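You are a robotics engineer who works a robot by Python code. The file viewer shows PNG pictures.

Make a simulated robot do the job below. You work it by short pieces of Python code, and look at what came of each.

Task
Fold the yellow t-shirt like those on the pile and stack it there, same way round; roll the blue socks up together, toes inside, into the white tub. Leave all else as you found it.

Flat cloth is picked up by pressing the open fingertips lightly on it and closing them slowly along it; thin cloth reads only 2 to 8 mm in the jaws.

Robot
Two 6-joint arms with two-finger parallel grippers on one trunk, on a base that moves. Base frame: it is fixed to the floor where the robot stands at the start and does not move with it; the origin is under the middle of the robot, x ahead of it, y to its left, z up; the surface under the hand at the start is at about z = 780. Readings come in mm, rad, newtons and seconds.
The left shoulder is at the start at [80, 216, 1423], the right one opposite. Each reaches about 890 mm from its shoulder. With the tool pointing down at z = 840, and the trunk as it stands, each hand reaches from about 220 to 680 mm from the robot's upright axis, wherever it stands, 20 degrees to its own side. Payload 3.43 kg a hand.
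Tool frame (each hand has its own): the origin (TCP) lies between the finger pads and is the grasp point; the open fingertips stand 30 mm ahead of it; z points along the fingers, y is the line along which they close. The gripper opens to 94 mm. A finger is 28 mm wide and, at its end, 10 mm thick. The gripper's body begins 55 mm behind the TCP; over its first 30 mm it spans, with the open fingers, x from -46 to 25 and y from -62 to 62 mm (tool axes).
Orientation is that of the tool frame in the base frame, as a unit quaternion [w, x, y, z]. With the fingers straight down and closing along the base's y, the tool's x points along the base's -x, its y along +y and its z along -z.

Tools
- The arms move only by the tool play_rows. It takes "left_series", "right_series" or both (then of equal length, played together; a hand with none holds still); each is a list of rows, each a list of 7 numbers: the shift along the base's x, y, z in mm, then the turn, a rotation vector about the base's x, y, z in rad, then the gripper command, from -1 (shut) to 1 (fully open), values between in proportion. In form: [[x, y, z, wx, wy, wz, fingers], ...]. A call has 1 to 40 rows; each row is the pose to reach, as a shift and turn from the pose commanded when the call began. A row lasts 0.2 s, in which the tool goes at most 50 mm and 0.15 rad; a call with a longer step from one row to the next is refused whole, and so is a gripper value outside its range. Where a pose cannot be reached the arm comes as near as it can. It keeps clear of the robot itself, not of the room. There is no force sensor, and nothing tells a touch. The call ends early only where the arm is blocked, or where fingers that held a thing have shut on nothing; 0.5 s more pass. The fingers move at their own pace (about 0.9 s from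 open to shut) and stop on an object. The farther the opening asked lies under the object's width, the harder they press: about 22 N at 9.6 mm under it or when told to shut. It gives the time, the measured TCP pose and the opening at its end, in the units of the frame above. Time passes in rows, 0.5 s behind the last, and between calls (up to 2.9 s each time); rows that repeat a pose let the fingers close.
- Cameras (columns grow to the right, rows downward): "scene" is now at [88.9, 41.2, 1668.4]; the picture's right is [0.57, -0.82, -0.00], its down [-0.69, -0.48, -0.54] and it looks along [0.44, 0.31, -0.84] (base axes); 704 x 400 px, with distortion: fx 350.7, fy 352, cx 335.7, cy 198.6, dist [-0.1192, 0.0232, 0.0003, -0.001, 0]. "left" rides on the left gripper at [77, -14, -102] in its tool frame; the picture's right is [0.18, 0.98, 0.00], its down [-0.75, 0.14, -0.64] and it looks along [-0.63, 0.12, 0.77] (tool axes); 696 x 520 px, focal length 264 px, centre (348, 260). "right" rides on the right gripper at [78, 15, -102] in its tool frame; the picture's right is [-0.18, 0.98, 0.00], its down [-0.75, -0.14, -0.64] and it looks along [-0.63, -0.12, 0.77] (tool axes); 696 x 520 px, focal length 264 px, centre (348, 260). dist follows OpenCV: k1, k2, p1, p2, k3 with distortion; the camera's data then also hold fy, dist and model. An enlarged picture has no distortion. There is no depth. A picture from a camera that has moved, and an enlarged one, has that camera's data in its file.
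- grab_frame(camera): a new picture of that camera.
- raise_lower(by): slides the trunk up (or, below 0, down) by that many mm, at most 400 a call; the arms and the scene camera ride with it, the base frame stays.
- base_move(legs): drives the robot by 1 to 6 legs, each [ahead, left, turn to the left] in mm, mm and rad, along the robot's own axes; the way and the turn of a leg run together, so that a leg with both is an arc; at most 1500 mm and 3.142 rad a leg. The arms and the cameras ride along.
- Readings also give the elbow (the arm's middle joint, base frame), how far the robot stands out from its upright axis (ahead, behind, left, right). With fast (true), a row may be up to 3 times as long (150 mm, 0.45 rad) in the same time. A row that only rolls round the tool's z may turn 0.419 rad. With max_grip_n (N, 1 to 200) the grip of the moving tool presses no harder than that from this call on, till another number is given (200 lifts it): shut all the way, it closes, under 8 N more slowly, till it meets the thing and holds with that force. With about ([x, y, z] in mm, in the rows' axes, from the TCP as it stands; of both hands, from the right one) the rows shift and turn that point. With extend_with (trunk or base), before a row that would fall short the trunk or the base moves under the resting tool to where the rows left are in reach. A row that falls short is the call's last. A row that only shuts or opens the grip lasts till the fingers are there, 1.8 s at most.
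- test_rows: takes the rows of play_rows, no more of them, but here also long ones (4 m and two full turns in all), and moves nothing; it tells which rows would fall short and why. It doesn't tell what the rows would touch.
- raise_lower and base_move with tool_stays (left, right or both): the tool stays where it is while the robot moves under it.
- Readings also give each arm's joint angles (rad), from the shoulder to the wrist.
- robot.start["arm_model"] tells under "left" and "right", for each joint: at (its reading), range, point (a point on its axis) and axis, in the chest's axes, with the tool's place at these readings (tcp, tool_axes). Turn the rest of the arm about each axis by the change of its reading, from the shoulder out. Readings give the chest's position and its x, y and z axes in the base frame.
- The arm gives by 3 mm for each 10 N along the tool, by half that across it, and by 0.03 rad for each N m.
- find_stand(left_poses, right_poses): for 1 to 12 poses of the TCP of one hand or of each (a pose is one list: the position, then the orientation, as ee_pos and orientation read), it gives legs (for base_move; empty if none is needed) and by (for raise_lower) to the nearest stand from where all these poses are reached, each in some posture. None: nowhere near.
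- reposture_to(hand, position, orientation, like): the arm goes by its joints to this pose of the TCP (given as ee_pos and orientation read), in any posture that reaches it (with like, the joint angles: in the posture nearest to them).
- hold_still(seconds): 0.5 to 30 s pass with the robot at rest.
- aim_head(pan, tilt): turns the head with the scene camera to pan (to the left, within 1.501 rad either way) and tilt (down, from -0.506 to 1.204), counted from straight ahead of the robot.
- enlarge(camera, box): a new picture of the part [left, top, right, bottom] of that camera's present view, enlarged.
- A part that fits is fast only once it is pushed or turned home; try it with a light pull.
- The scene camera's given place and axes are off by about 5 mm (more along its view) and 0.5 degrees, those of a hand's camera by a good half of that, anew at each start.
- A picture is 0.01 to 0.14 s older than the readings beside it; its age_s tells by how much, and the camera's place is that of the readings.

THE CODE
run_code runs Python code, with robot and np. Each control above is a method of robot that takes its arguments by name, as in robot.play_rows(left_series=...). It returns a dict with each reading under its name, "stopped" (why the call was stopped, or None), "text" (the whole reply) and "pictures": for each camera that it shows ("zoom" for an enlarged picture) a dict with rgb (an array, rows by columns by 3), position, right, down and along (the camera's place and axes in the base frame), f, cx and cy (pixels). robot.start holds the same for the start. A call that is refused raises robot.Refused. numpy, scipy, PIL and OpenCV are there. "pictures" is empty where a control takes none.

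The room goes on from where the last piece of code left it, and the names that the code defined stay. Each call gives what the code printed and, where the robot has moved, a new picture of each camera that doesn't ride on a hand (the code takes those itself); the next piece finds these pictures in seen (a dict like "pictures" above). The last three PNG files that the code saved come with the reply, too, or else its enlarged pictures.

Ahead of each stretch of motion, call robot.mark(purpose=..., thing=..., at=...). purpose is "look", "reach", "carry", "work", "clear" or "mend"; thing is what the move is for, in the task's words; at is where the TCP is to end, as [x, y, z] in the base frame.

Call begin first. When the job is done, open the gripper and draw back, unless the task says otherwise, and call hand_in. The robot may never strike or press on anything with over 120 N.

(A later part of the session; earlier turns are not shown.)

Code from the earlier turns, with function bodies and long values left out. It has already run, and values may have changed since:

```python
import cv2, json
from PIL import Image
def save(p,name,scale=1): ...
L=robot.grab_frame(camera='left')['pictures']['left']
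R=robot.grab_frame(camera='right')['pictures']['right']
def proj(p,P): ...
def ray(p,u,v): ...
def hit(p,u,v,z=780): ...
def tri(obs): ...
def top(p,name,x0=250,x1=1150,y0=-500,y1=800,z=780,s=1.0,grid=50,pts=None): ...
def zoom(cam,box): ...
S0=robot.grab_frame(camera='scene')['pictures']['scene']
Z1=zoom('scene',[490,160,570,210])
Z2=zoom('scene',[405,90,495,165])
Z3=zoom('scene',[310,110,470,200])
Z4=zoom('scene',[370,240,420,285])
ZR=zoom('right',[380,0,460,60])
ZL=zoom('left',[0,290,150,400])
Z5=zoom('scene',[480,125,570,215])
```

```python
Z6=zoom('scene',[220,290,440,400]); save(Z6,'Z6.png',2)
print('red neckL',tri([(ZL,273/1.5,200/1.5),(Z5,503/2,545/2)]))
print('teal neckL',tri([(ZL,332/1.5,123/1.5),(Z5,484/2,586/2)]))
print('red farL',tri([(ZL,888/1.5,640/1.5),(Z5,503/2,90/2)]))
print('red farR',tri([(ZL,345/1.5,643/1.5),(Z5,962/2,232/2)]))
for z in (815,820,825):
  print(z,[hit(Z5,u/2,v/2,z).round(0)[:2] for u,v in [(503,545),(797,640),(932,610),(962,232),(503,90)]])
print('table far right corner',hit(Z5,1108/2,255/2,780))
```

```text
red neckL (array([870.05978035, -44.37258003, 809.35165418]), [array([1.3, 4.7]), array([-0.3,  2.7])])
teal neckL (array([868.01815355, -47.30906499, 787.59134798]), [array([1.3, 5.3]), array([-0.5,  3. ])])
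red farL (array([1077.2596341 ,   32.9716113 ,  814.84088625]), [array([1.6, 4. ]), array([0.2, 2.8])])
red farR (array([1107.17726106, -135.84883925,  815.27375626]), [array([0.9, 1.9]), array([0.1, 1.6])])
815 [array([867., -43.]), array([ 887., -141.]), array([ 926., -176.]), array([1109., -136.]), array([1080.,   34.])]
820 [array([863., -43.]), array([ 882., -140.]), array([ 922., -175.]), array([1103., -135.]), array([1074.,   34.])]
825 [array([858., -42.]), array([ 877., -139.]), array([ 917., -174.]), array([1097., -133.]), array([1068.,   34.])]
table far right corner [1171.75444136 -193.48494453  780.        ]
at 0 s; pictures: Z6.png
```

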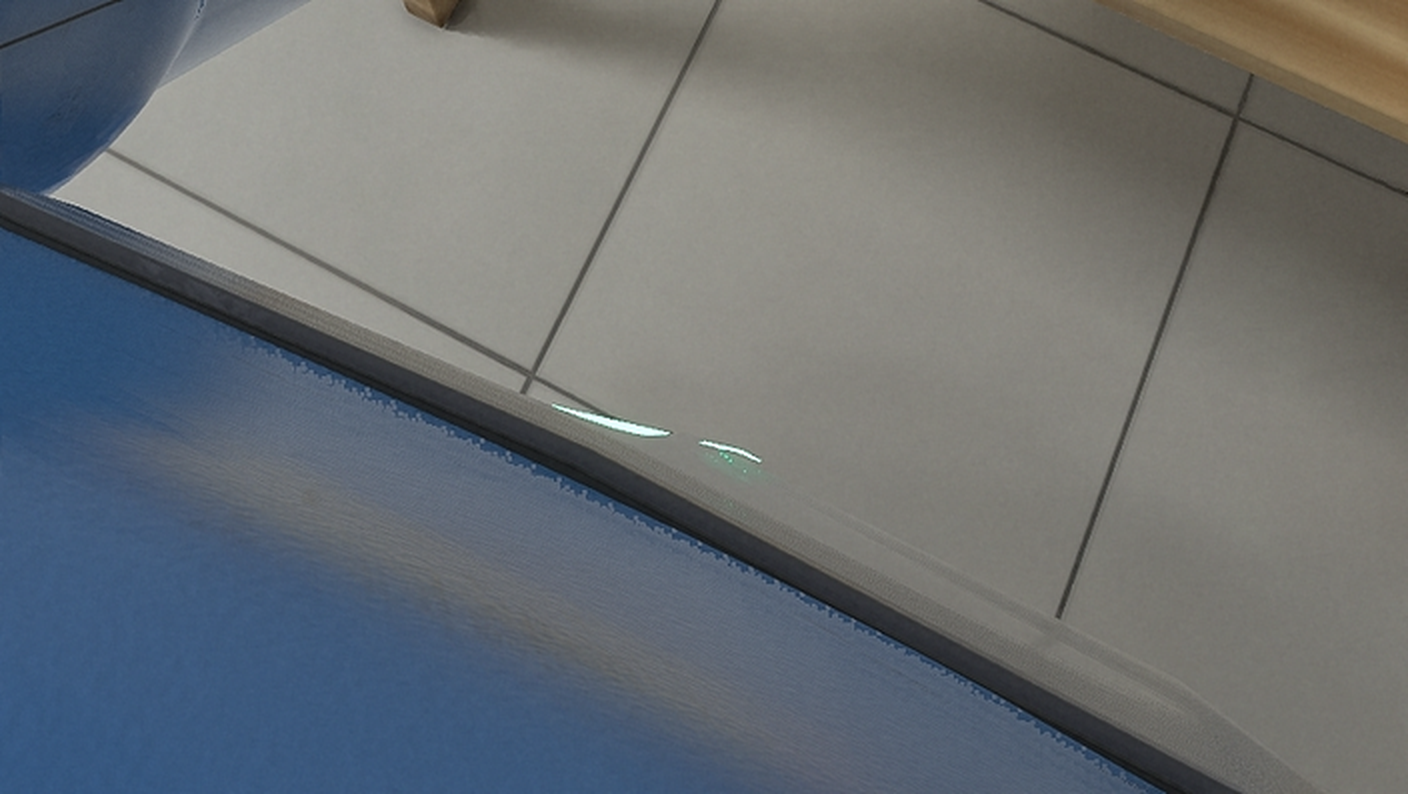

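```python
from scipy.spatial.transform import Rotation as Ro, Slerp
from scipy.optimize import least_squares
AM=robot.start['arm_model']
def q2R(q): return Ro.from_quat([q[1],q[2],q[3],q[0]])
def R2q(r):
    x,y,z,w=r.as_quat(); return [w,x,y,z]
def fk(h,q):
    m=AM[h]; Rm=np.eye(3); t=np.zeros(3); pts=[]
    for i in range(7):
        p=np.array(m['point'][i]); ax=np.array(m['axis'][i])
        pts.append(Rm@p+t)
        if np.linalg.norm(ax)<.5: continue
        Ri=Ro.from_rotvec(ax/np.linalg.norm(ax)*(q[i]-m['at'][i])).as_matrix()
        t=t+Rm@(p-Ri@p); Rm=Rm@Ri
    return Rm@np.array(m['tcp'])+t, Rm@np.array(m['tool_axes']).T, np.array(pts)
IDX=[0,1,3,4,5,6]
def ik(h,P,Rt,st,q0=None):
    # st=(x,y,heading,chest z)
    Rb=Ro.from_euler('z',st[2]).as_matrix(); o=np.array([st[0],st[1],st[3]])
    Pc=Rb.T@(np.array(P)-o); Rc=Rb.T@Rt.as_matrix()
    m=AM[h]; rg=np.array(m['range'])[IDX]
    q0=np.array(m['at'] if q0 is None else q0,float)
    def f(x):
        q=np.zeros(7); q[IDX]=x; p,Rr,_=fk(h,q)
        return np.r_[p-Pc,200*Ro.from_matrix(Rr@Rc.T).as_rotvec()]
    r=least_squares(f,np.clip(q0[IDX],rg[:,0]+1e-3,rg[:,1]-1e-3),bounds=(rg[:,0],rg[:,1]),max_nfev=60)
    q=np.zeros(7); q[IDX]=r.x
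    pts=fk(h,q)[2]@Rb.T+o
    return q,np.linalg.norm(r.fun),pts
DOWN=Ro.from_matrix(np.array([[-1,0,0],[0,1,0],[0,0,-1]]).T)
TH=np.radians(9.6); O=np.array([423.5,271.5,0])
EA=np.array([np.cos(TH),np.sin(TH),0]); EB=np.array([-np.sin(TH),np.cos(TH),0]); EZ=np.array([0,0,1.])
def W(a,b,z): return O+a*EA+b*EB+z*EZ
def AB(P):
    d=np.array(P,float)-O; return np.array([d@EA,d@EB,d[2]])
def ori(yaw=0,roll=0,pitch=0):
    # deg; yaw about z from the shirt frame; roll>0: fingers point to +b ; pitch>0: fingers point to +a
    return Ro.from_euler('z',TH)*Ro.from_euler('y',-np.radians(pitch))*Ro.from_euler('x',np.radians(roll))*Ro.from_euler('z',np.radians(yaw))*DOWN
print(ori(0,30,0).apply([0,0,1]),ori(0,0,30).apply([0,0,1]))
def stand(a,b,dh,z): 
    p=W(a,b,0); return (p[0],p[1],TH+np.radians(dh),z)
for cz in (1300,1250,1200):
  st=stand(-270,0,0,cz); print('chest',cz)
  for h,(a,b,z),o in [('left',(330,240,810),ori()),('left',(330,90,950),ori()),('left',(330,-60,830),ori(0,20)),('right',(22,155,810),ori()),('right',(22,90,870),ori(0,20)),('right',(22,25,825),ori(0,35)),('left',(420,80,810),ori()),('left',(30,80,830),ori()),('left',(220,80,1000),ori())]:
    q,e,pts=ik(h,W(a,b,z),o,st)
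    print('  ',h,(a,b,z),round(e,1),q.round(2),'elb',AB(pts[3]).round(),'wr',AB(pts[5]).round())
for n,P in dict(tabFL=(350,590,780),tabFR=(490,-297,780),tabBR=(1172,-193,780),pileNL=(867,-43,815),pileNR=(887,-141,815),pileFL=(1080,34,815),pileFR=(1109,-136,815),legL=(400,562,0),legR=(542,-260,0),robot=(0,0,0)).items(): print(n,AB(P).round())
```

```text
[-0.08338437  0.49299802 -0.8660254 ] [ 0.49299802  0.08338437 -0.8660254 ]
chest 1300
   left (330, 240, 810) 0.0 [ 0.05  0.48  0.    1.26  0.   -1.74 -0.05] elb [ 11. 225. 997.] wr [ 330.  240. 1015.]
   left (330, 90, 950) 20.3 [-0.24  0.6   0.    1.48  0.   -2.01  0.24] elb [  38.  160. 1022.] wr [ 326.   91. 1143.]
   left (330, -60, 830) 0.0 [-0.59  1.02  0.    0.29 -0.29 -1.51  0.63] elb [  83.   34. 1141.] wr [ 330. -130. 1023.]
   right (22, 155, 810) 0.0 [-1.05  0.21  0.    1.66  0.   -1.88  1.05] elb [-134. -117.  954.] wr [  22.  155. 1015.]
   right (22, 90, 870) 0.0 [-0.84 -0.04  0.    2.13  0.24 -1.82  0.93] elb [-175. -198.  937.] wr [  22.   20. 1063.]
   right (22, 25, 825) 0.0 [-0.53 -0.3   0.    2.14  0.52 -1.52  0.58] elb [-251. -251.  943.] wr [ 22. -93. 993.]
   left (420, 80, 810) 2.3 [-0.22  1.04  0.    0.22  0.   -1.25  0.22] elb [ 133.  144. 1149.] wr [ 417.   81. 1016.]
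   left (30, 80, 830) 0.0 [-0.55 -0.23  0.    2.22  0.   -1.99  0.55] elb [-230.  240.  939.] wr [  30.   80. 1035.]
   left (220, 80, 1000) 79.6 [-0.32  0.25  0.    2.09  0.   -2.01  0.32] elb [-70. 176. 959.] wr [ 171.   96. 1153.]
chest 1250
   left (330, 240, 810) 0.0 [ 0.05  0.5   0.    1.38  0.   -1.89 -0.05] elb [ 17. 225. 951.] wr [ 330.  240. 1015.]
   left (330, 90, 950) 47.5 [-0.24  0.62  0.    1.56  0.   -2.01  0.24] elb [ 44. 159. 977.] wr [ 318.   93. 1127.]
   left (330, -60, 830) 0.0 [-0.59  0.9   0.    0.69 -0.3  -1.78  0.55] elb [  65.   46. 1053.] wr [ 330. -130. 1023.]
   right (22, 155, 810) 4.0 [-1.05  0.24  0.    1.78  0.   -2.01  1.05] elb [-129. -109.  907.] wr [  21.  153. 1013.]
   right (22, 90, 870) 0.0 [-0.84  0.03  0.    2.23  0.25 -1.98  0.97] elb [-158. -180.  889.] wr [  22.   20. 1063.]
   right (22, 25, 825) 0.0 [-0.53 -0.26  0.    2.27  0.52 -1.66  0.67] elb [-240. -245.  890.] wr [ 22. -93. 993.]
   left (420, 80, 810) 0.0 [-0.22  0.91  0.    0.65  0.   -1.56  0.22] elb [ 111.  149. 1056.] wr [ 420.   80. 1015.]
   left (30, 80, 830) 24.1 [-0.55 -0.26  0.    2.36  0.   -2.01  0.55] elb [-238.  245.  890.] wr [  11.   92. 1021.]
   left (220, 80, 1000) 105.2 [-0.32  0.28  0.    2.17  0.   -2.01  0.32] elb [-63. 173. 912.] wr [ 157.  101. 1132.]
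chest 1200
   left (330, 240, 810) 3.8 [ 0.05  0.54  0.    1.48  0.   -2.01 -0.05] elb [ 27. 226. 908.] wr [ 329.  240. 1013.]
   left (330, 90, 950) 72.9 [-0.24  0.65  0.    1.63  0.   -2.01  0.24] elb [ 51. 157. 934.] wr [ 309.   95. 1112.]
   left (330, -60, 830) 0.0 [-0.59  0.89  0.    0.86 -0.31 -1.93  0.5 ] elb [  64.   46. 1002.] wr [ 330. -130. 1023.]
   right (22, 155, 810) 32.4 [-1.05  0.23  0.    1.91  0.   -2.01  1.05] elb [-131. -112.  856.] wr [ 12. 137. 995.]
   right (22, 90, 870) 22.2 [-0.83  0.05  0.    2.33  0.27 -2.01  1.01] elb [-153. -175.  840.] wr [  12.    7. 1045.]
   right (22, 25, 825) 0.0 [-0.53 -0.2   0.    2.39  0.54 -1.82  0.76] elb [-220. -233.  837.] wr [ 22. -93. 993.]
   left (420, 80, 810) 0.0 [-0.22  0.89  0.    0.83  0.   -1.73  0.22] elb [ 108.  149. 1002.] wr [ 420.   80. 1015.]
   left (30, 80, 830) 50.2 [-0.55 -0.28  0.    2.5   0.   -2.01  0.55] elb [-245.  249.  842.] wr [ -11.  105. 1004.]
   left (220, 80, 1000) 130.1 [-0.32  0.31  0.    2.24  0.   -2.01  0.32] elb [-51. 169. 867.] wr [ 145.  105. 1111.]
tabFL [-19. 326. 780.]
tabFR [ -29. -572.  780.]
tabBR [ 661. -583.  780.]
pileNL [ 385. -384.  815.]
pileNR [ 388. -484.  815.]
pileFL [ 608. -344.  815.]
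pileFR [ 608. -516.  815.]
legL [ 25. 290.   0.]
legR [  28. -544.    0.]
robot [-463. -197.    0.]
at 0 s; pictures: none, as the robot has not moved
```

```python
ST=dict(robot.start)
CMD={}
def sync(r,hands=('left','right')):
    for h in hands: CMD[h]=[np.array(r[h+'_ee_pos'],float),q2R(r[h+'_orientation']),CMD[h][2] if h in CMD else 1.0]
sync(ST)
def brief(r):
    global ST
    ST=r
    print('t',r['time_s'],'stopped',r['stopped'],'robot',r['robot x, y, heading'],'chest z',r['chest position'][2])
    for h in('left','right'):
        print(' ',h,'AB',AB(r[h+'_ee_pos']).round(1),'w',r[h+'_width'],'q',r[h+'_joint angles'],'elb',AB(r[h+'_elbow']).round())
def leg_to(x,y,th):
    x0,y0,t0=ST['robot x, y, heading']; dt=th-t0
    d=Ro.from_euler('z',-t0).apply([x-x0,y-y0,0])[:2]
    if abs(dt)<1e-6: return [float(d[0]),float(d[1]),0.]
    V=np.array([[np.sin(dt),-(1-np.cos(dt))],[1-np.cos(dt),np.sin(dt)]])/dt
    l=np.linalg.solve(V,d); return [float(l[0]),float(l[1]),float(dt)]
s_=stand(-265,0,0,0); leg=leg_to(*s_[:3]); print(leg)
robot.mark(purpose='reach',thing='yellow t-shirt',at=W(330,240,810).round().tolist())
r=robot.base_move(legs=[leg]); print(r['text']); brief(r)
r=robot.aim_head(pan=0.0,tilt=1.0); brief(r); sync(r)
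def topab(p,name,a0=-80,a1=700,b0=-620,b1=380,z=782,s=1.3,grid=50,pts=None):
    Wd=int((b1-b0)*s);H=int((a1-a0)*s)
    B,A=np.meshgrid(b1-np.arange(Wd)/s,a1-np.arange(H)/s)
    P=O+A[...,None]*EA+B[...,None]*EB+z*EZ
    uv=proj(p,P).astype(np.float32)
    im=cv2.remap(np.ascontiguousarray(p['rgb'].astype(np.uint8)),uv[...,0],uv[...,1],cv2.INTER_CUBIC)
    raw=im.copy()
    if grid:
        ov=im.copy()
        As=range(int(np.ceil(a0/grid)*grid),int(a1)+1,grid); Bs=range(int(np.ceil(b0/grid)*grid),int(b1)+1,grid)
        for x in As: cv2.line(ov,(0,int(round((a1-x)*s))),(Wd,int(round((a1-x)*s))),(255,255,255),1)
        for y in Bs: cv2.line(ov,(int(round((b1-y)*s)),0),(int(round((b1-y)*s)),H),(255,255,255),1)
        im=cv2.addWeighted(ov,.3,im,.7,0)
        for x in As: cv2.putText(im,str(x),(2,int(round((a1-x)*s))-2),0,.4,(0,255,255),1)
        for y in Bs: cv2.putText(im,str(y),(int(round((b1-y)*s))+2,12),0,.4,(0,255,255),1)
    if pts is not None:
        for q in pts: cv2.circle(im,(int(round((b1-q[1])*s)),int(round((a1-q[0])*s))),3,(255,0,255),-1)
    if name: Image.fromarray(im).save(name)
    return raw
def cam(c): return robot.grab_frame(camera=c)['pictures'][c]
S1=cam('scene'); L1=cam('left'); R1=cam('right')
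topab(S1,'T.png'); topab(R1,'TR.png',a1=600,b0=-500); save(L1,'L.png',1.3)
```

```text
[180.75105654939867, 215.75999487349517, 0.17055160819145562]
time_s: 2.9
left_ee_pos: [574.4, 729.8, 988.9]
left_orientation: [0.001, -0.086, 0.996, 0.001]
left_width: 94.0
left_joint angles: [0.461, 0.333, 0.0, 1.679, -0.002, -2.009, -0.461]
left_elbow: [329.0, 549.0, 1093.0]
right_ee_pos: [680.1, 361.9, 961.3]
right_orientation: [-0.001, -0.086, 0.996, 0.0]
right_width: 94.0
right_joint angles: [-0.513, 0.482, 0.0, 1.356, 0.0, -1.838, 0.513]
right_elbow: [435.0, 161.0, 1119.0]
trunk travel left (down, up): [-754.0, 86.0]
robot x, y, heading: [160.6, 238.5, 0.175]
stands out: [580.0, 390.0, 480.0, 320.0]
chest position: [164.9, 233.0, 1422.7]
chest axes: [[0.985, 0.1728, -0.001], [-0.1728, 0.985, -0.0008], [0.0008, 0.0009, 1.0]]
head pan, tilt: [0.611, 1.002]
t 2.9 stopped None robot [160.6, 238.5, 0.175] chest z 1422.7
  left AB [225.2 426.7 988.9] w 94.0 q [0.461, 0.333, 0.0, 1.679, -0.002, -2.009, -0.461] elb [ -47.  289. 1093.]
  right AB [268.1  46.3 961.3] w 94.0 q [-0.513, 0.482, 0.0, 1.356, 0.0, -1.838, 0.513] elb [  -7. -111. 1119.]
t 4.3 stopped None robot [160.5, 238.5, 0.173] chest z 1422.7
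  left AB [224.6 426.  989.6] w 94.0 q [0.461, 0.333, 0.0, 1.679, -0.002, -2.009, -0.461] elb [ -47.  289. 1093.]
  right AB [267.5  45.6 961.7] w 94.0 q [-0.513, 0.482, 0.0, 1.356, 0.0, -1.838, 0.513] elb [  -7. -112. 1119.]
at 4 s; pictures: scene, T.png, TR.png, L.png
```

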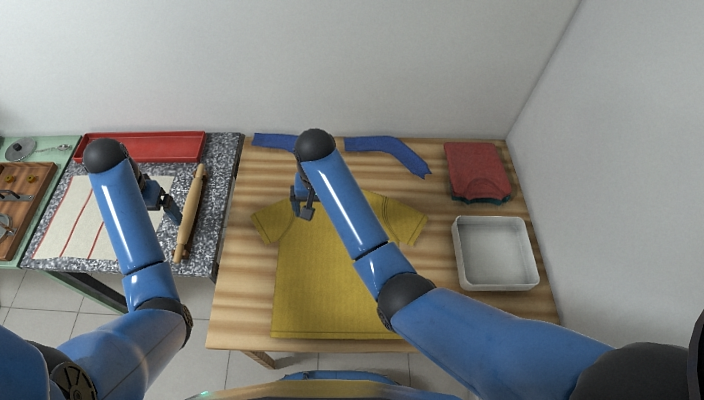

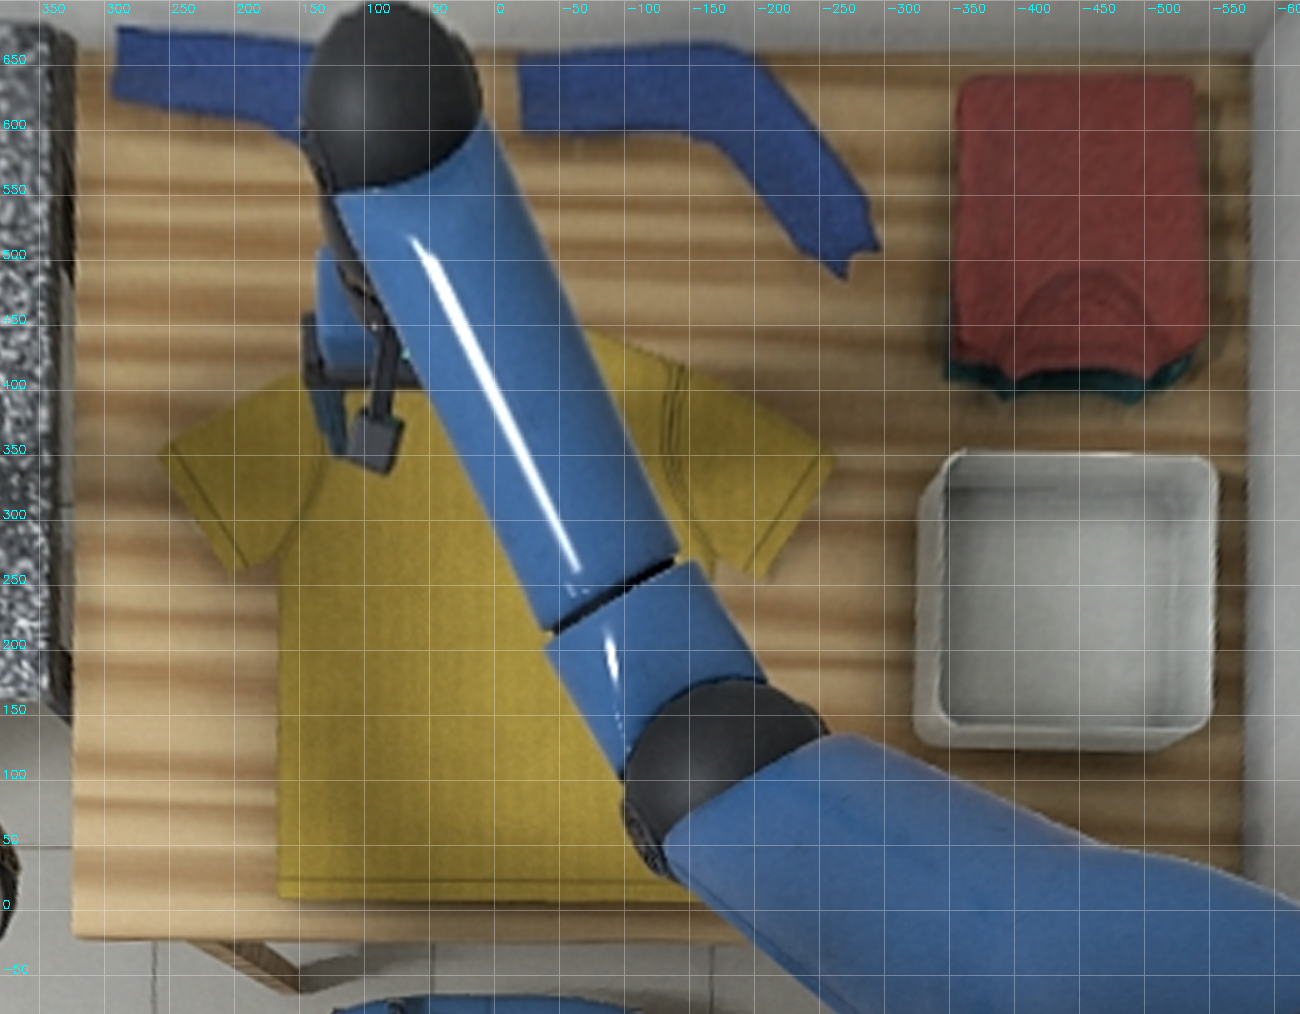

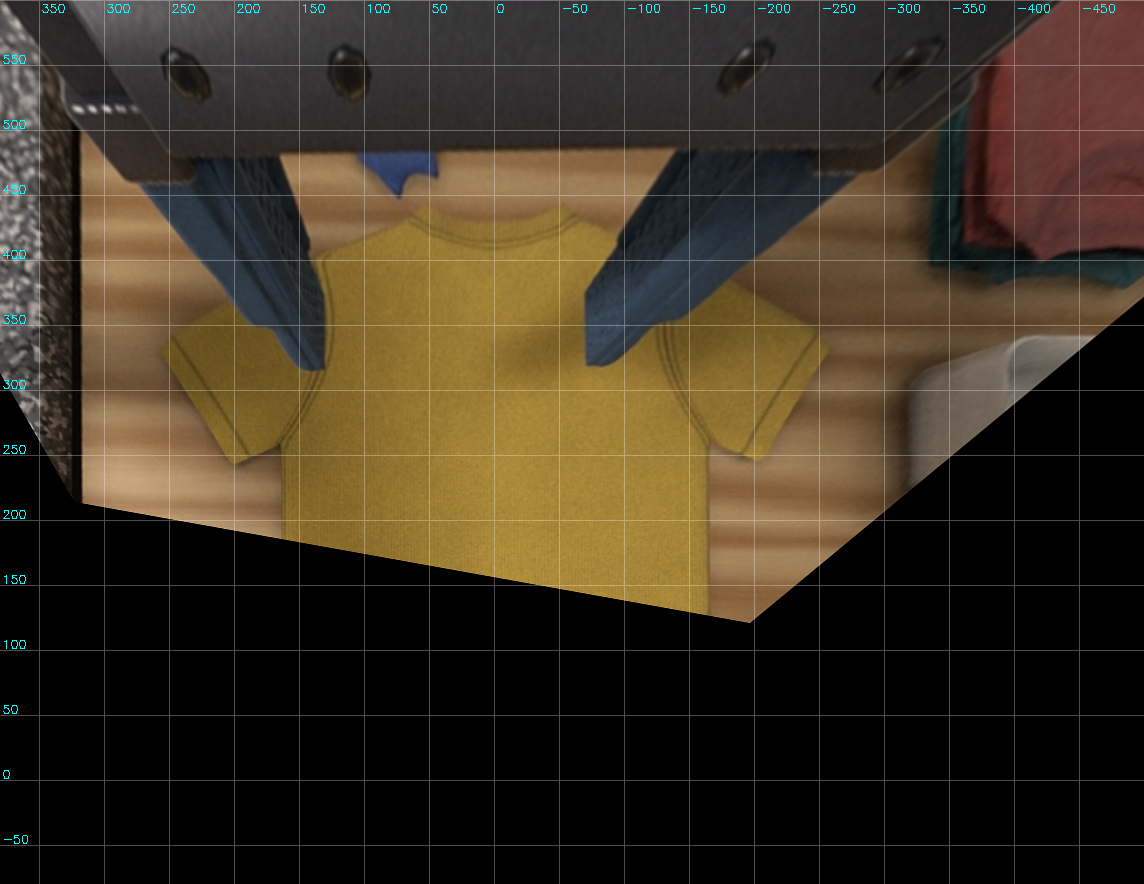

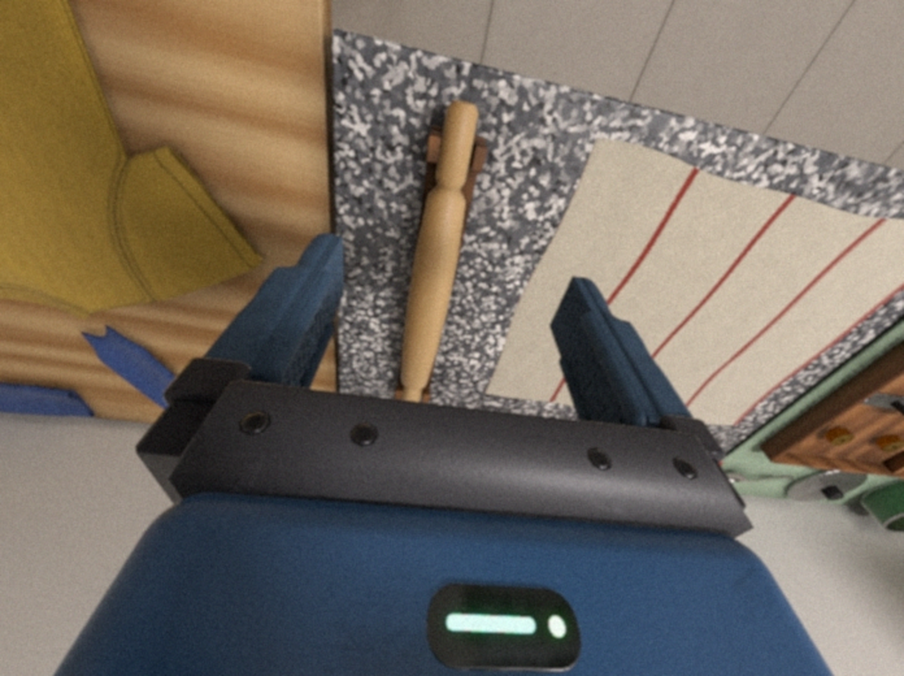

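```python
PT=dict(hemL=(2,165),hemR=(0,-166),slLlow=(248,201),slLtop=(335,257),slRlow=(249,-204),slRtop=(337,-258),neckL=(447,52),neckR=(448,-53))
def patch(p,ab,z=782,half=30,s=3):
    return topab(p,None,ab[0]-half,ab[0]+half,ab[1]-half,ab[1]+half,z,s,0)
views=dict(S0=S0,L=L,R=R,S1=S1,L1=L1,R1=R1)
rows=[]
for vn,p in views.items():
    row=[]
    for n,ab in PT.items():
        im=patch(p,ab).copy()
        for k in range(0,180,30):
            cv2.line(im,(k,0),(k,5),(255,255,255),1); cv2.line(im,(0,k),(5,k),(255,255,255),1)
        cv2.drawMarker(im,(90,90),(255,0,255),cv2.MARKER_CROSS,8)
        cv2.putText(im,vn+' '+n,(8,20),0,.45,(0,255,255),1); row.append(im)
    rows.append(np.hstack(row))
Image.fromarray(np.vstack(rows)).save('P.png')
```

```text
at 4 s; pictures: P.png
```

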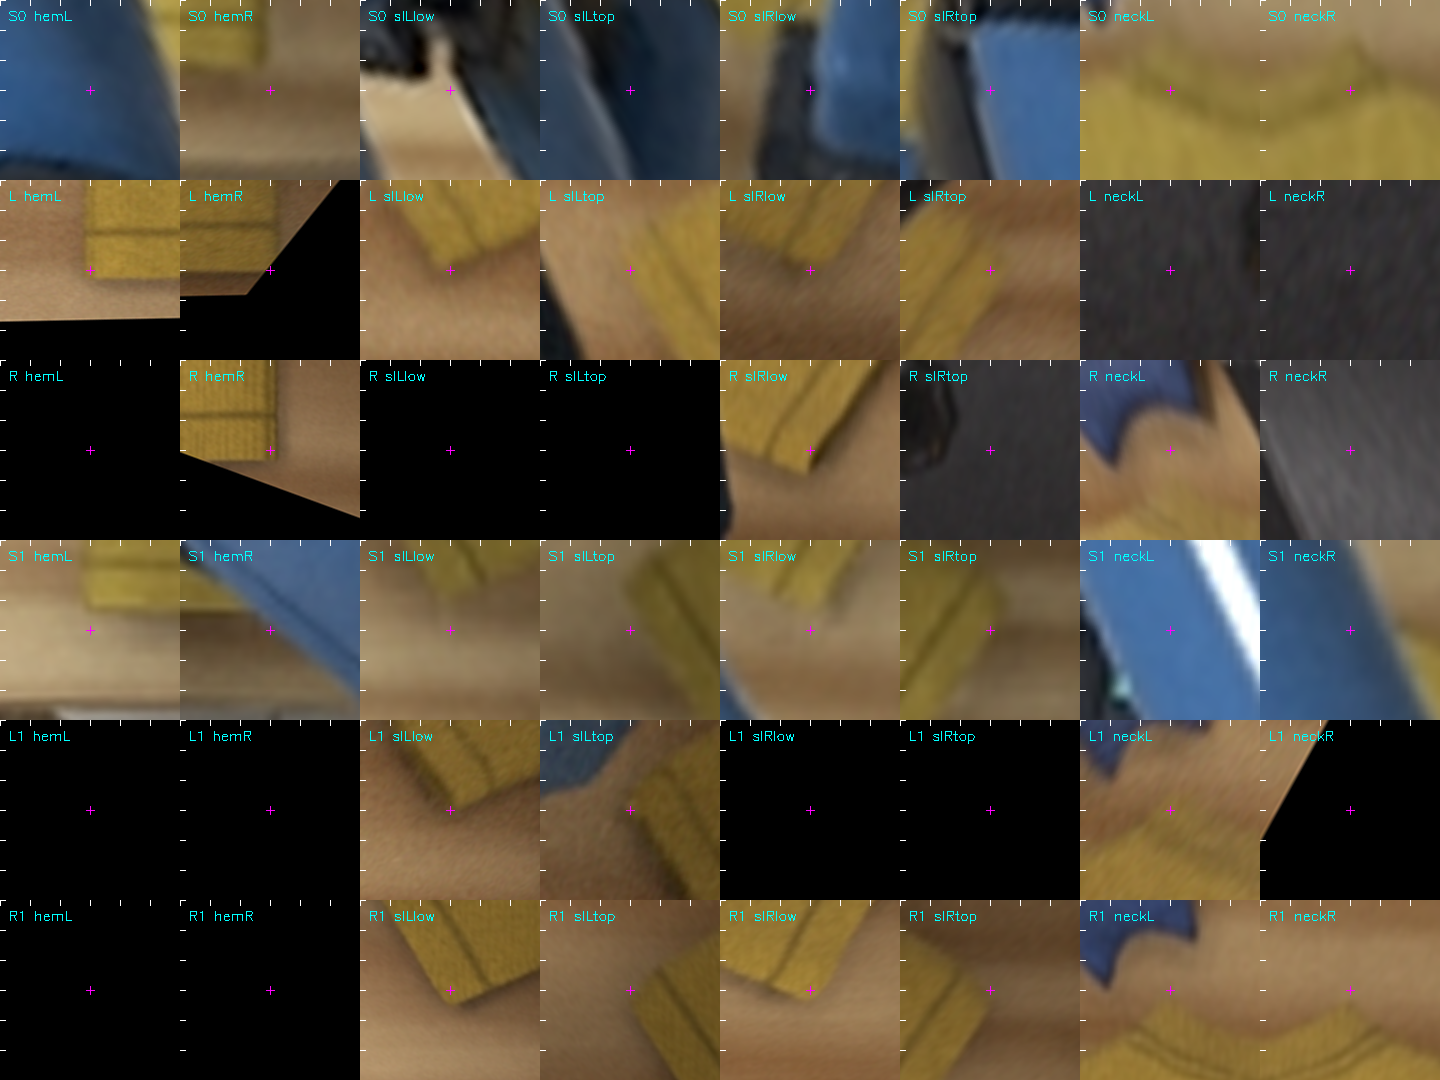

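```python
obs_px={ # view, point : pixel in the mosaic
('S0','hemR'):(267,67),('S0','neckL'):(1157,36),('S0','neckR'):(1353,38),
('L','hemL'):(87,278),('L','slLlow'):(442,268),('L','slLtop'):(624,255),('L','slRlow'):(813,267),('L','slRtop'):(1008,266),
('R','hemR'):(278,460),('R','slRlow'):(808,474),
('S1','hemL'):(86,609),('S1','slLlow'):(447,597),('S1','slLtop'):(622,588),('S1','slRlow'):(820,610),('S1','slRtop'):(1005,598),
('L1','slLlow'):(455,808),('L1','slLtop'):(624,803),('L1','neckL'):(1175,804),
('R1','slLlow'):(453,1005),('R1','slLtop'):(632,1000),('R1','slRlow'):(810,1000),('R1','slRtop'):(991,996),('R1','neckL'):(1175,1000),('R1','neckR'):(1350,1000)}
vn=list(views); pn=list(PT)
OBS=[]
for (v,n),(x,y) in obs_px.items():
    a=PT[n][0]+30-(y-180*vn.index(v))/3; b=PT[n][1]+30-(x-180*pn.index(n))/3
    OBS.append((v,n,proj(views[v],W(a,b,782))))
def corr(p,e):
    Rm=np.array([p['right'],p['down'],p['along']],float).T
    q=dict(p); q['position']=np.asarray(p['position'])+Rm@e[:3]
    R2=Rm@Ro.from_rotvec(e[3:]).as_matrix(); q['right'],q['down'],q['along']=R2.T
    return q
ci={'S':0,'L':1,'R':2}
sig=np.array([[4,4,7]+[.006]*3,[2,2,4]+[.0035]*3,[2,2,4]+[.0035]*3])
def res(x):
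    E=x[:18].reshape(3,6)*sig; z=x[18]; P=x[19:].reshape(-1,2); out=list(x[:18])+[(z-782)/6]
    for v,n,uv in OBS:
        out+=list((proj(corr(views[v],E[ci[v[0]]]),W(*P[pn.index(n)],z))-uv)/.6)
    return np.array(out)
x0=np.r_[np.zeros(18),782,np.array(list(PT.values()),float).ravel()]
sol=least_squares(res,x0); E=sol.x[:18].reshape(3,6)*sig
cov=np.linalg.inv(sol.jac.T@sol.jac)
np.set_printoptions(suppress=True,precision=4,linewidth=160)
print(E,'z',sol.x[18],np.sqrt(cov[18,18]),'rms',np.sqrt(np.mean(sol.fun[19:]**2)))
print(dict(zip(pn,sol.x[19:].reshape(-1,2).round(1).tolist())))
CE={'scene':E[0],'left':E[1],'right':E[2]}
def cam(c): return corr(robot.grab_frame(camera=c)['pictures'][c],CE[c])
def zoom(c,box): return corr(robot.enlarge(camera=c,box=[int(v) for v in box])['pictures']['zoom'],CE[c])
Zt=zoom('scene',[430,130,560,300]); save(Zt,'Zt.png',2)
ZRt=zoom('right',[0,150,200,400]); save(ZRt,'ZRt.png',1.5)
Zf=zoom('right',[200,140,520,330]); save(Zf,'Zf.png',1.5)
```

```text
[[ 0.0062  2.2299  1.3079 -0.0077 -0.0011 -0.0036]
 [-0.0865 -1.665   0.9629 -0.0004 -0.0013 -0.0004]
 [ 0.6997  2.1818 -0.9679 -0.0041 -0.0017  0.0048]] z 782.5771927292263 2.2242625765596675 rms 0.7202145111316774
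{'hemL': [-1.0, 165.3], 'hemR': [-0.6, -168.0], 'slLlow': [246.6, 201.3], 'slLtop': [336.3, 258.3], 'slRlow': [247.0, -204.2], 'slRtop': [336.6, -261.2], 'neckL': [447.9, 50.6], 'neckR': [449.1, -54.9]}
at 4 s; pictures: Zt.png, ZRt.png, Zf.png
```

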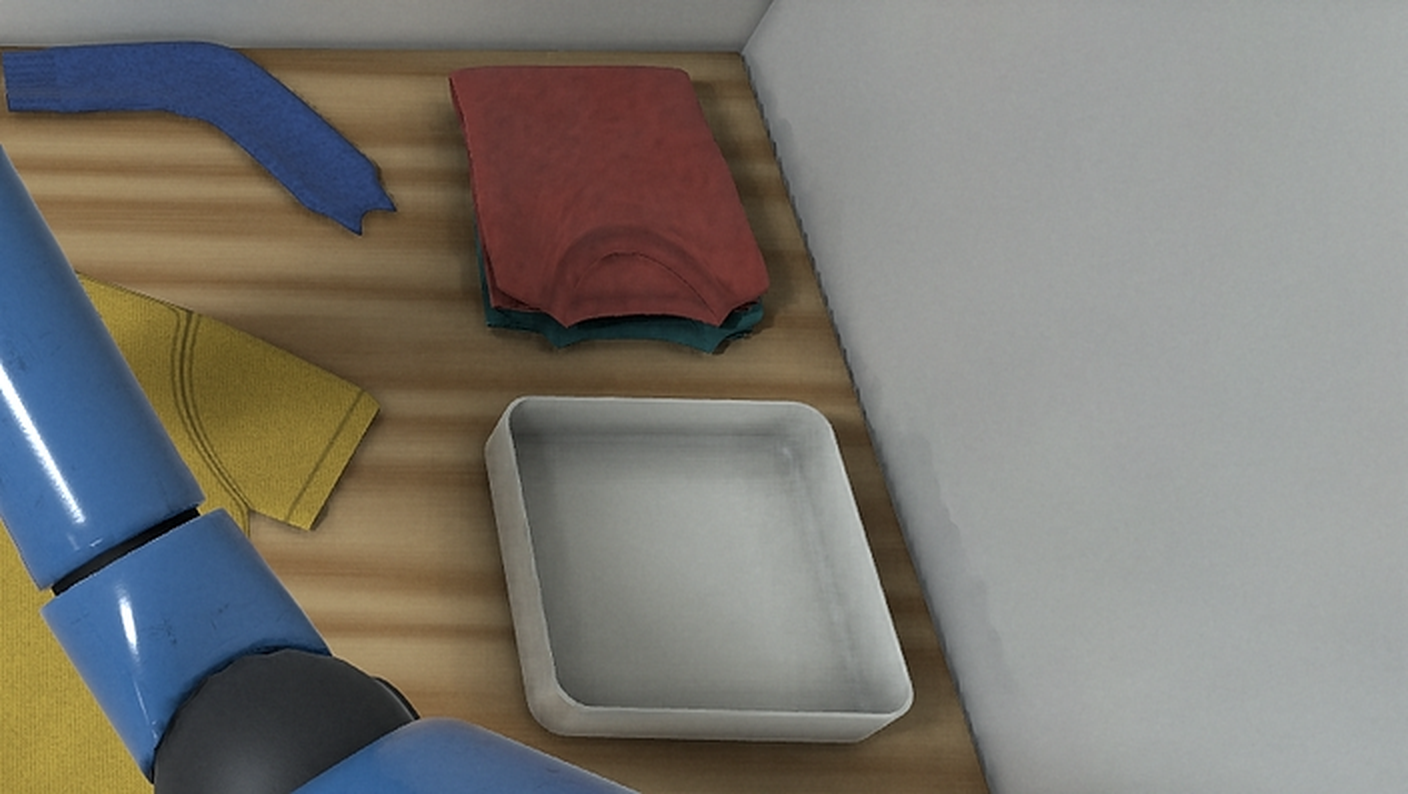

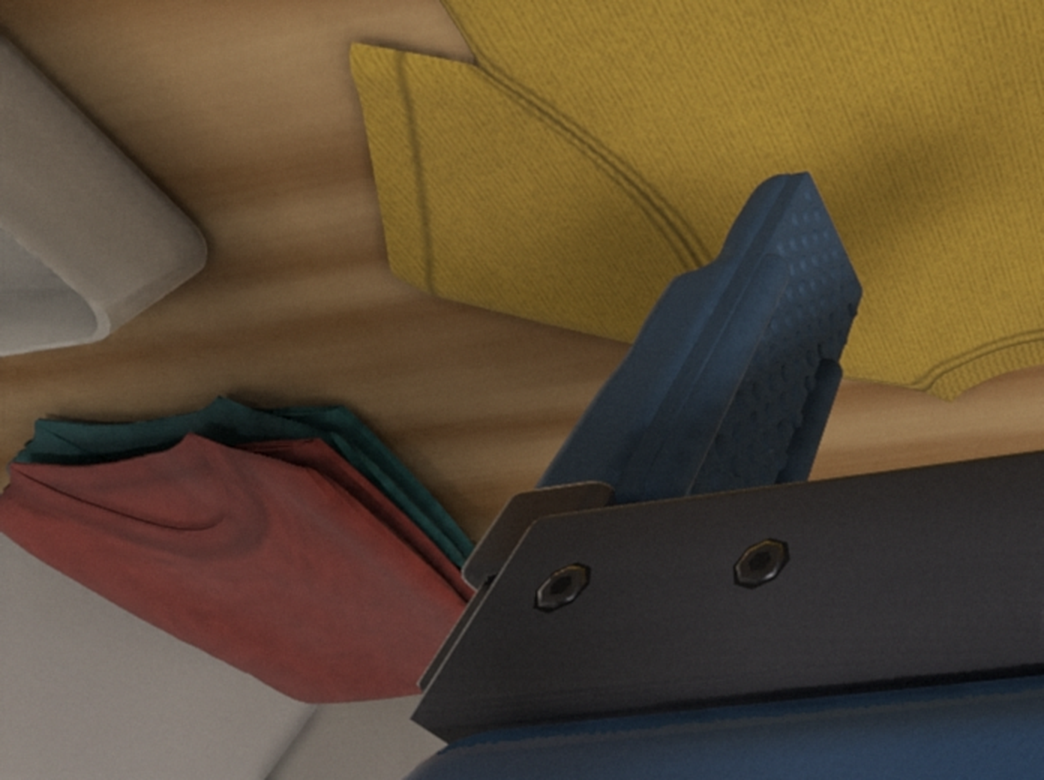

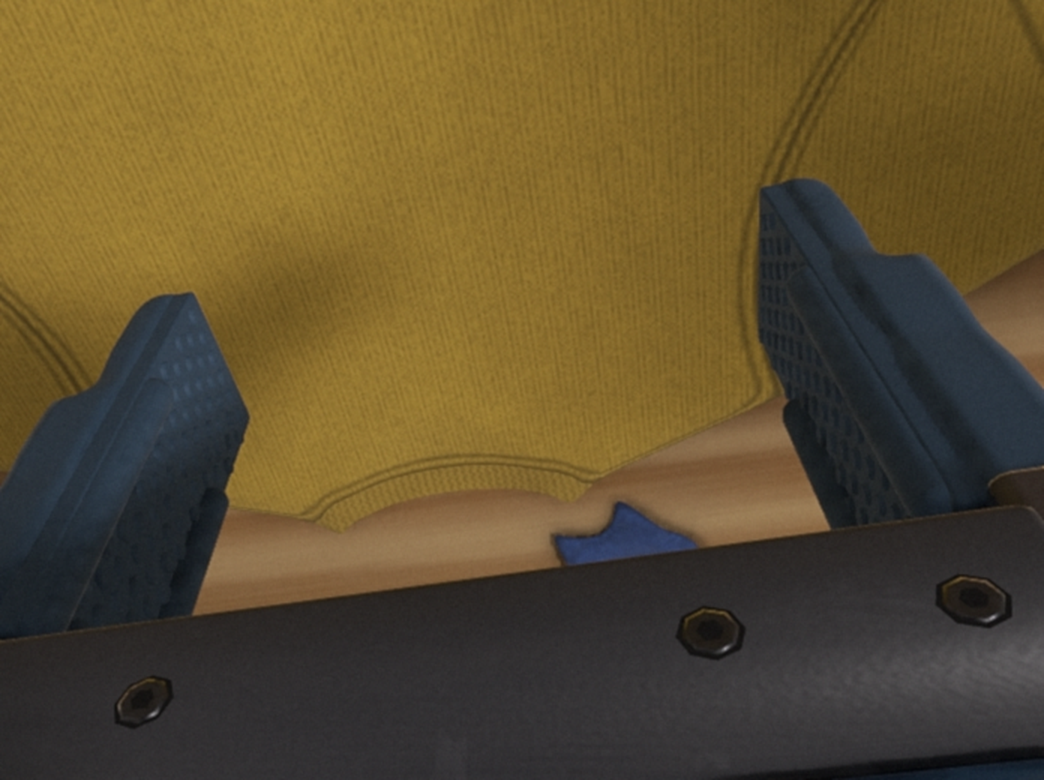

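```python
from scipy.interpolate import PchipInterpolator
def G(w): return float(np.clip(w/47-1,-1,1))
def mkrows(h,wps):
    # wps: list of (row index, pos, rot, opening mm or None)
    p0,r0,g0=CMD[h]
    t=[0]+[w[0] for w in wps]
    P=[np.zeros(3)]+[np.array(w[1],float)-p0 for w in wps]
    V=[np.zeros(3)]+[(w[2]*r0.inv()).as_rotvec() for w in wps]
    g=[g0]
    for w in wps: g.append(g[-1] if w[3] is None else G(w[3]))
    Y=np.c_[np.array(P),np.array(V)]
    if len(t)==2:
        k=np.arange(1,t[-1]+1)/t[-1]; k=0.5*k+0.5*(3*k**2-2*k**3); out=k[:,None]*Y[1]
    else: out=PchipInterpolator(t,Y)(np.arange(1,t[-1]+1))
    gg=np.interp(np.arange(1,t[-1]+1),t,g)
    return np.c_[out,gg]
def chk(rows):
    r=np.vstack([np.zeros(7),rows])
    d=np.linalg.norm(np.diff(r[:,:3],axis=0),axis=1).max()
    rr=Ro.from_rotvec(r[:,3:6]); a=(rr[1:]*rr[:-1].inv()).magnitude().max()
    return round(d,1),round(a,3)
def prep(left,right):
    kw={};RW={}
    for h,w in (('left',left),('right',right)):
        if w is not None: RW[h]=mkrows(h,w) if not isinstance(w,np.ndarray) else w
    n=max(len(v) for v in RW.values())
    for h in RW:
        v=RW[h]; RW[h]=np.vstack([v]+[v[-1:]]*(n-len(v))); kw[h+'_series']=RW[h].round(5).tolist()
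    return kw,RW
def test(left=None,right=None):
    kw,RW=prep(left,right); print({h:chk(v) for h,v in RW.items()})
    print(robot.test_rows(**kw)['text'][:1200])
def go(left=None,right=None,**k):
    kw,RW=prep(left,right)
    r=robot.play_rows(**kw,**k)
    for h,v in RW.items():
        CMD[h]=[CMD[h][0]+v[-1,:3],Ro.from_rotvec(v[-1,3:6])*CMD[h][1],v[-1,6]]
    brief(r)
    for h in RW: print('  err',h,(np.array(r[h+'_ee_pos'])-CMD[h][0]).round(1),np.degrees((q2R(r[h+'_orientation'])*CMD[h][1].inv()).as_rotvec()).round(1))
    ex=[l for l in r['text'].split('\n') if l.split(':')[0] not in r]
    if ex: print(ex)
    return r
def curst(z=None):
    c=ST['chest position']; ax=ST['chest axes'][0]
    return (c[0],c[1],np.arctan2(ax[1],ax[0]),c[2] if z is None else z)
def simik(h,poses,st):
    q=ST[h+'_joint angles']
    for P,o in poses:
        q,e,pts=ik(h,P,o,st,q)
        print('  ',h,AB(P).round(),'e',round(e,1),q.round(2)[IDX],'elb',AB(pts[3]).round(),'wr',AB(pts[5]).round())
print('tub rim',AB(tri([(ZRt,100/1.5,337/1.5),(Zt,518/2,398/2)])[0]))
for n,(u1,v1),(u2,v2) in [('neckL',(191,434),(567,326)),('neckR',(12,463),(721,327)),('farR',(303,700),(686,70)),('hemL',(318,438),(492,306))]:
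    X,e=tri([(ZRt,u1/1.5,v1/1.5),(Zt,u2/2,v2/2)]); print(n,AB(X).round(1),e)
print([AB(hit(Zt,u/2,v/2,815)).round() for u,v in [(450,73),(686,70),(768,290),(500,290),(470,185),(730,185)]])
print('chest',AB(ST['chest position']))
test([(8,W(331,226,946),ori(),44)],[(9,W(24,137,946),ori(),40)])
st=curst(1310)
simik('left',[(W(331,226,809),ori()),(W(331,160,900),ori(0,5,6)),(W(331,86,925),ori(0,10,8)),(W(331,-40,822),ori(0,20)),(W(331,-100,830),ori(0,0))],st)
simik('right',[(W(24,137,809),ori()),(W(24,86,845),ori(0,10)),(W(24,45,822),ori(0,25)),(W(24,0,825),ori(0,0))],st)
```

```text
tub rim [ 316.6484 -335.8459  826.7522]
neckL [ 384.4 -387.1  803.9] [array([-1. , -2.3]), array([-0.1, -1.3])]
neckR [ 386.5 -489.7  801.9] [array([-1.4, -3.1]), array([-0.1, -1.7])]
farR [ 598.6 -513.7  812.1] [array([-0.2, -0.2]), array([-0. , -0.2])]
hemL [ 403.  -342.9  797.5] [array([-0.6, -1.4]), array([-0.1, -0.8])]
[array([ 591., -340.,  815.]), array([ 596., -512.,  815.]), array([ 405., -520.,  815.]), array([ 403., -343.,  815.]), array([ 490., -338.,  815.]), array([ 491., -517.,  815.])]
chest [-262.3714    4.2144 1422.7   ]
{'left': (np.float64(35.6), np.float64(0.001)), 'right': (np.float64(36.1), np.float64(0.001))}
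right hand would fall short: row 9 (row 9: the arm would meet the robot's body; short by 15.0 mm and 0.0 rad; no clear posture reaches the last pose from here; it does with the base 0.0 mm ahead and 100.0 to the left; it does with the tool turned by [0.157, 0.209, 0.0] rad about the base axes; with extend_with the robot looks for a place from which the rows are in reach)
   left [331. 226. 809.] e 0.0 [ 0.01  0.46  1.26  0.   -1.72 -0.01] elb [  12.  222. 1003.] wr [ 331.  226. 1014.]
   left [331. 160. 900.] e 0.0 [-0.16  0.47  1.54 -0.11 -1.91  0.12] elb [  10.  190. 1003.] wr [ 310.  142. 1103.]
   left [331.  86. 925.] e 0.0 [-0.34  0.53  1.5  -0.23 -1.95  0.25] elb [  19.  149. 1016.] wr [ 303.   50. 1125.]
   left [331. -40. 822.] e 0.0 [-0.58  0.91  0.45 -0.29 -1.55  0.6 ] elb [  76.   53. 1118.] wr [ 331. -110. 1015.]
   left [ 331. -100.  830.] e 0.0 [-0.56  0.83  0.68  0.   -1.51  0.56] elb [  64.   66. 1092.] wr [ 331. -100. 1035.]
   right [ 24. 137. 809.] e 0.0 [-1.03  0.15  1.72  0.   -1.87  1.04] elb [-136. -134.  957.] wr [  24.  137. 1014.]
   right [ 24.  86. 845.] e 0.0 [-0.9  -0.02  2.03  0.11 -1.87  0.95] elb [-164. -188.  947.] wr [  24.   50. 1047.]
   right [ 24.  45. 822.] e 0.0 [-0.68 -0.23  2.11  0.33 -1.58  0.74] elb [-218. -242.  949.] wr [  24.  -42. 1008.]
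   right [ 24.  -0. 825.] e 0.0 [-0.79 -0.14  2.09  0.   -1.95  0.8 ] elb [-191. -221.  946.] wr [  24.    0. 1030.]
at 4 s; pictures: scene
```

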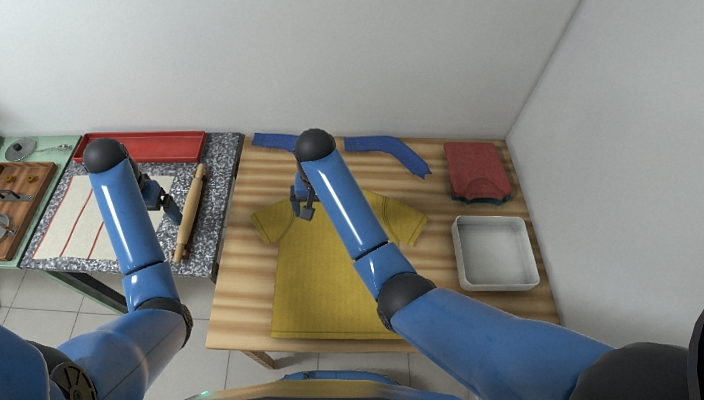

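```python
def tq(left=None,right=None):
    kw,RW=prep(left,right); return robot.test_rows(**kw)['text'][:170]
for cz in (1330,1310,1290):
    dz=1422.7-cz
    for a,pt in ((24,0),(24,-5),(35,0),(35,-5),(50,0)):
        print(cz,a,pt,tq(None,[(9,W(a,137,835+dz),ori(0,0,pt),40),(11,W(a,137,809+dz),ori(0,0,pt),40)]))
```

```text
1330 24 0 right hand would fall short: row 8, 9, 10, 11 (row 8: the arm would meet the robot's body; short by 14.0 mm and 0.0 rad; no clear posture reaches the last pose from here;
1330 24 -5 every row is in reach
1330 35 0 right hand would fall short: row 8, 9, 10, 11 (row 8: the arm would meet the robot's body; short by 3.0 mm and 0.0 rad; no clear posture reaches the last pose from here; 
1330 35 -5 every row is in reach
1330 50 0 every row is in reach
1310 24 0 right hand would fall short: row 8, 9, 10, 11 (row 8: the arm would meet the robot's body; short by 12.0 mm and 0.0 rad; no clear posture reaches the last pose from here;
1310 24 -5 every row is in reach
1310 35 0 right hand would fall short: row 9, 10, 11 (row 9: the arm would meet the robot's body; short by 7.0 mm and 0.0 rad; no clear posture reaches the last pose from here; it 
1310 35 -5 every row is in reach
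1310 50 0 every row is in reach
1290 24 0 right hand would fall short: row 8, 9, 10, 11 (row 8: the arm would meet the robot's body; short by 12.0 mm and 0.0 rad; no clear posture reaches the last pose from here;
1290 24 -5 right hand would fall short: row 5, 6, 7, 8, 9 (row 5: joint 5 at its end (1 is at the shoulder); short by 10.0 mm and 0.0 rad; another posture of the arm reaches the las
1290 35 0 right hand would fall short: row 9, 10, 11 (row 9: the arm would meet the robot's body; short by 6.0 mm and 0.0 rad; no clear posture reaches the last pose from here; it 
1290 35 -5 right hand would fall short: row 6, 7, 8, 9 (row 6: joint 5 at its end (1 is at the shoulder); short by 23.0 mm and 0.017 rad; another posture of the arm reaches the last
1290 50 0 every row is in reach
at 4 s; pictures: scene
```

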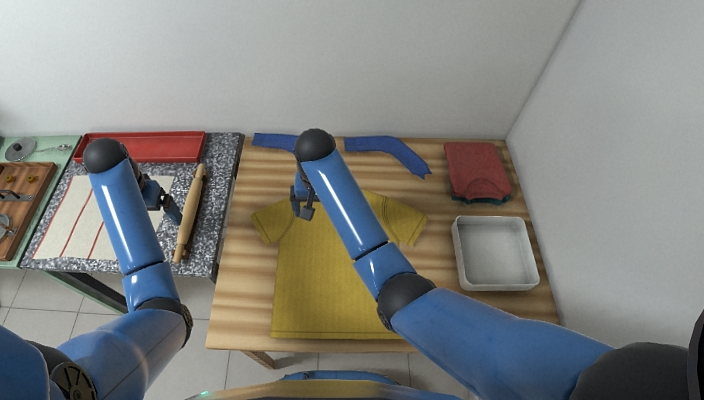

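```python
dz=102
lw=[(8,W(331,226,835+dz),ori(),44)]; rw=[(8,W(30,137,835+dz),ori(0,0,-4),40)]
t=tq(lw,rw); print(t)
if 'every row' in t:
    robot.mark(purpose='reach',thing='yellow t-shirt: left sleeve and left hem corner',at=W(331,226,809).round().tolist())
    r=go(lw,rw)
    r=robot.raise_lower(by=-dz); brief(r); sync(r)
    L2=cam('left');R2=cam('right'); save(L2,'L.png',1.3); save(R2,'R.png',1.3)
    a=topab(L2,None,230,400,150,320,782,3,10,pts=[(331,248),(331,204)]); 
    topab(L2,'TL.png',230,400,150,320,782,4,10,pts=[(331,248),(331,204)])
```

```text
left hand would fall short: row 8 (row 8: the arm would meet the other arm; short by 7.0 mm and 0.0 rad; another posture of the arm reaches the last pose; with extend_wit
at 4 s; pictures: scene
```

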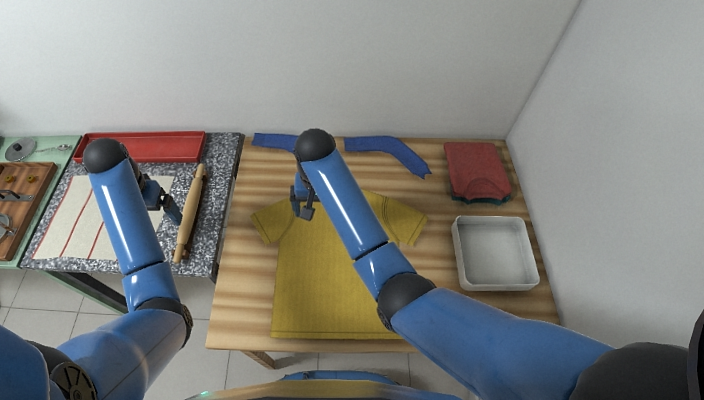

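```python
def sidefold(sg,dz=0,k0=0,pf=22,bc=-1.5,an=30,pn=-4):
    # sg=+1: left side; returns far and near waypoints from the shut pinch
    B=lambda b: bc+sg*b
    far=[(k0+2,W(331,B(200),845+dz),ori(0,0,2),None),(k0+5,W(331,B(158),903+dz),ori(0,sg*3,6),None),(k0+8,W(329,B(85),922+dz),ori(0,sg*8,12),None),
         (k0+11,W(325,B(8),893+dz),ori(0,sg*13,pf-3),None),(k0+15,W(322,B(-36),822+dz),ori(0,sg*16,pf),None)]
    near=[(k0+2,W(an,B(117),821+dz),ori(0,sg*4,pn),None),(k0+5,W(an,B(100),838+dz),ori(0,sg*12,pn/2),None),(k0+8,W(an-1,B(74),841+dz),ori(0,sg*20,0),None),
         (k0+11,W(an-2,B(48),834+dz),ori(0,sg*26,0),None),(k0+15,W(an-2,B(37),818+dz),ori(0,sg*28,0),None)]
    return far,near
for cz in (1422.7,1390,1360):
    dz=1422.7-cz
    far,near=sidefold(1,dz,14)
    far=[(8,W(331,226,835+dz),ori(),44),(11,W(331,226,809+dz),ori(),44),(14,W(331,205,809+dz),ori(),44)]+far+[(33,W(318,-85,828+dz),ori(0,5,22),44)]
    near=[(8,W(30,137,835+dz),ori(0,0,-4),40),(11,W(30,137,809+dz),ori(0,0,-4),40),(14,W(30,118,809+dz),ori(0,0,-4),40)]+near+[(33,W(28,-10,826+dz),ori(0,10,0),44)]
    print(cz); test(far,near)
print([ (z,AB(hit(corr(S1,CE['scene']),350,371,z)).round()) for z in (0,300,600,780,1000,1200)])
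```

```text
1422.7
{'left': (np.float64(53.9), np.float64(0.074)), 'right': (np.float64(56.8), np.float64(0.118))}
every row is in reach
1390
{'left': (np.float64(51.0), np.float64(0.074)), 'right': (np.float64(54.7), np.float64(0.118))}
every row is in reach
1360
{'left': (np.float64(49.0), np.float64(0.074)), 'right': (np.float64(53.5), np.float64(0.118))}
every row is in reach
[(0, array([  1., -59.,   0.])), (300, array([-28., -47., 300.])), (600, array([-57., -36., 600.])), (780, array([-75., -29., 780.])), (1000, array([ -97.,  -21., 1000.])), (1200, array([-116.,  -13., 1200.]))]
at 4 s; pictures: scene
```

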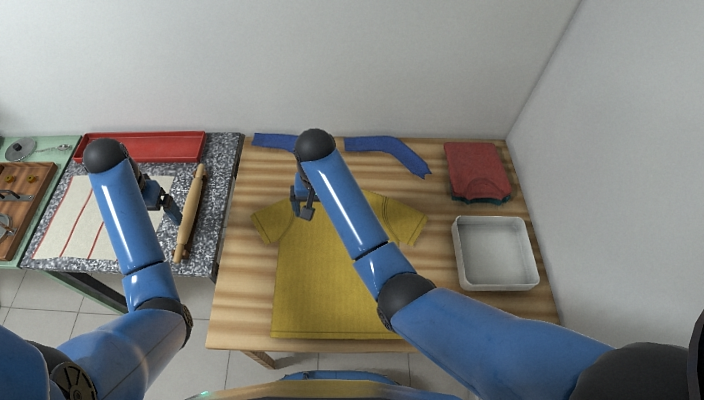

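```python
lw=[(4,W(295,300,955),ori(),60),(10,W(331,226,830),ori(),44)]; rw=[(10,W(30,137,830),ori(0,0,-4),40)]
t=tq(lw,rw); print(t)
if 'every row' in t:
    robot.mark(purpose='reach',thing='yellow t-shirt: left sleeve and left hem corner',at=W(331,226,809).round().tolist())
    r=go(lw,rw)
    L2=cam('left');R2=cam('right'); save(L2,'L.png',1.3); save(R2,'R.png',1.3)
    a=topab(L2,None,250,400,150,300,782,4,0); 
    topab(L2,'t1.png',250,400,150,300,782,4,10,pts=[(331,248),(331,204)])
    topab(R2,'t2.png',-50,100,60,210,782,4,10,pts=[(28,157),(28,117)])
    Image.fromarray(np.hstack([np.array(Image.open('t1.png')),np.array(Image.open('t2.png'))])).save('TT.png')
    import os; os.remove('t1.png'); os.remove('t2.png')
```

```text
every row is in reach
t 7.6 stopped None robot [160.5, 238.5, 0.173] chest z 1422.7
  left AB [330.9 225.6 830.2] w 43.5 q [0.005, 0.503, 0.0, 0.908, 0.0, -1.408, -0.01] elb [  23.  223. 1123.]
  right AB [ 29.7 137.  830.3] w 40.2 q [-0.991, 0.168, 0.0, 1.405, 0.056, -1.609, 0.993] elb [-129. -130. 1072.]
  err left [-0.1 -0.4  0.2] [ 0.  -0.1  0. ]
  err right [-0.3 -0.1  0.3] [ 0.  -0.2  0.3]
at 8 s; pictures: scene, L.png, R.png, TT.png
```

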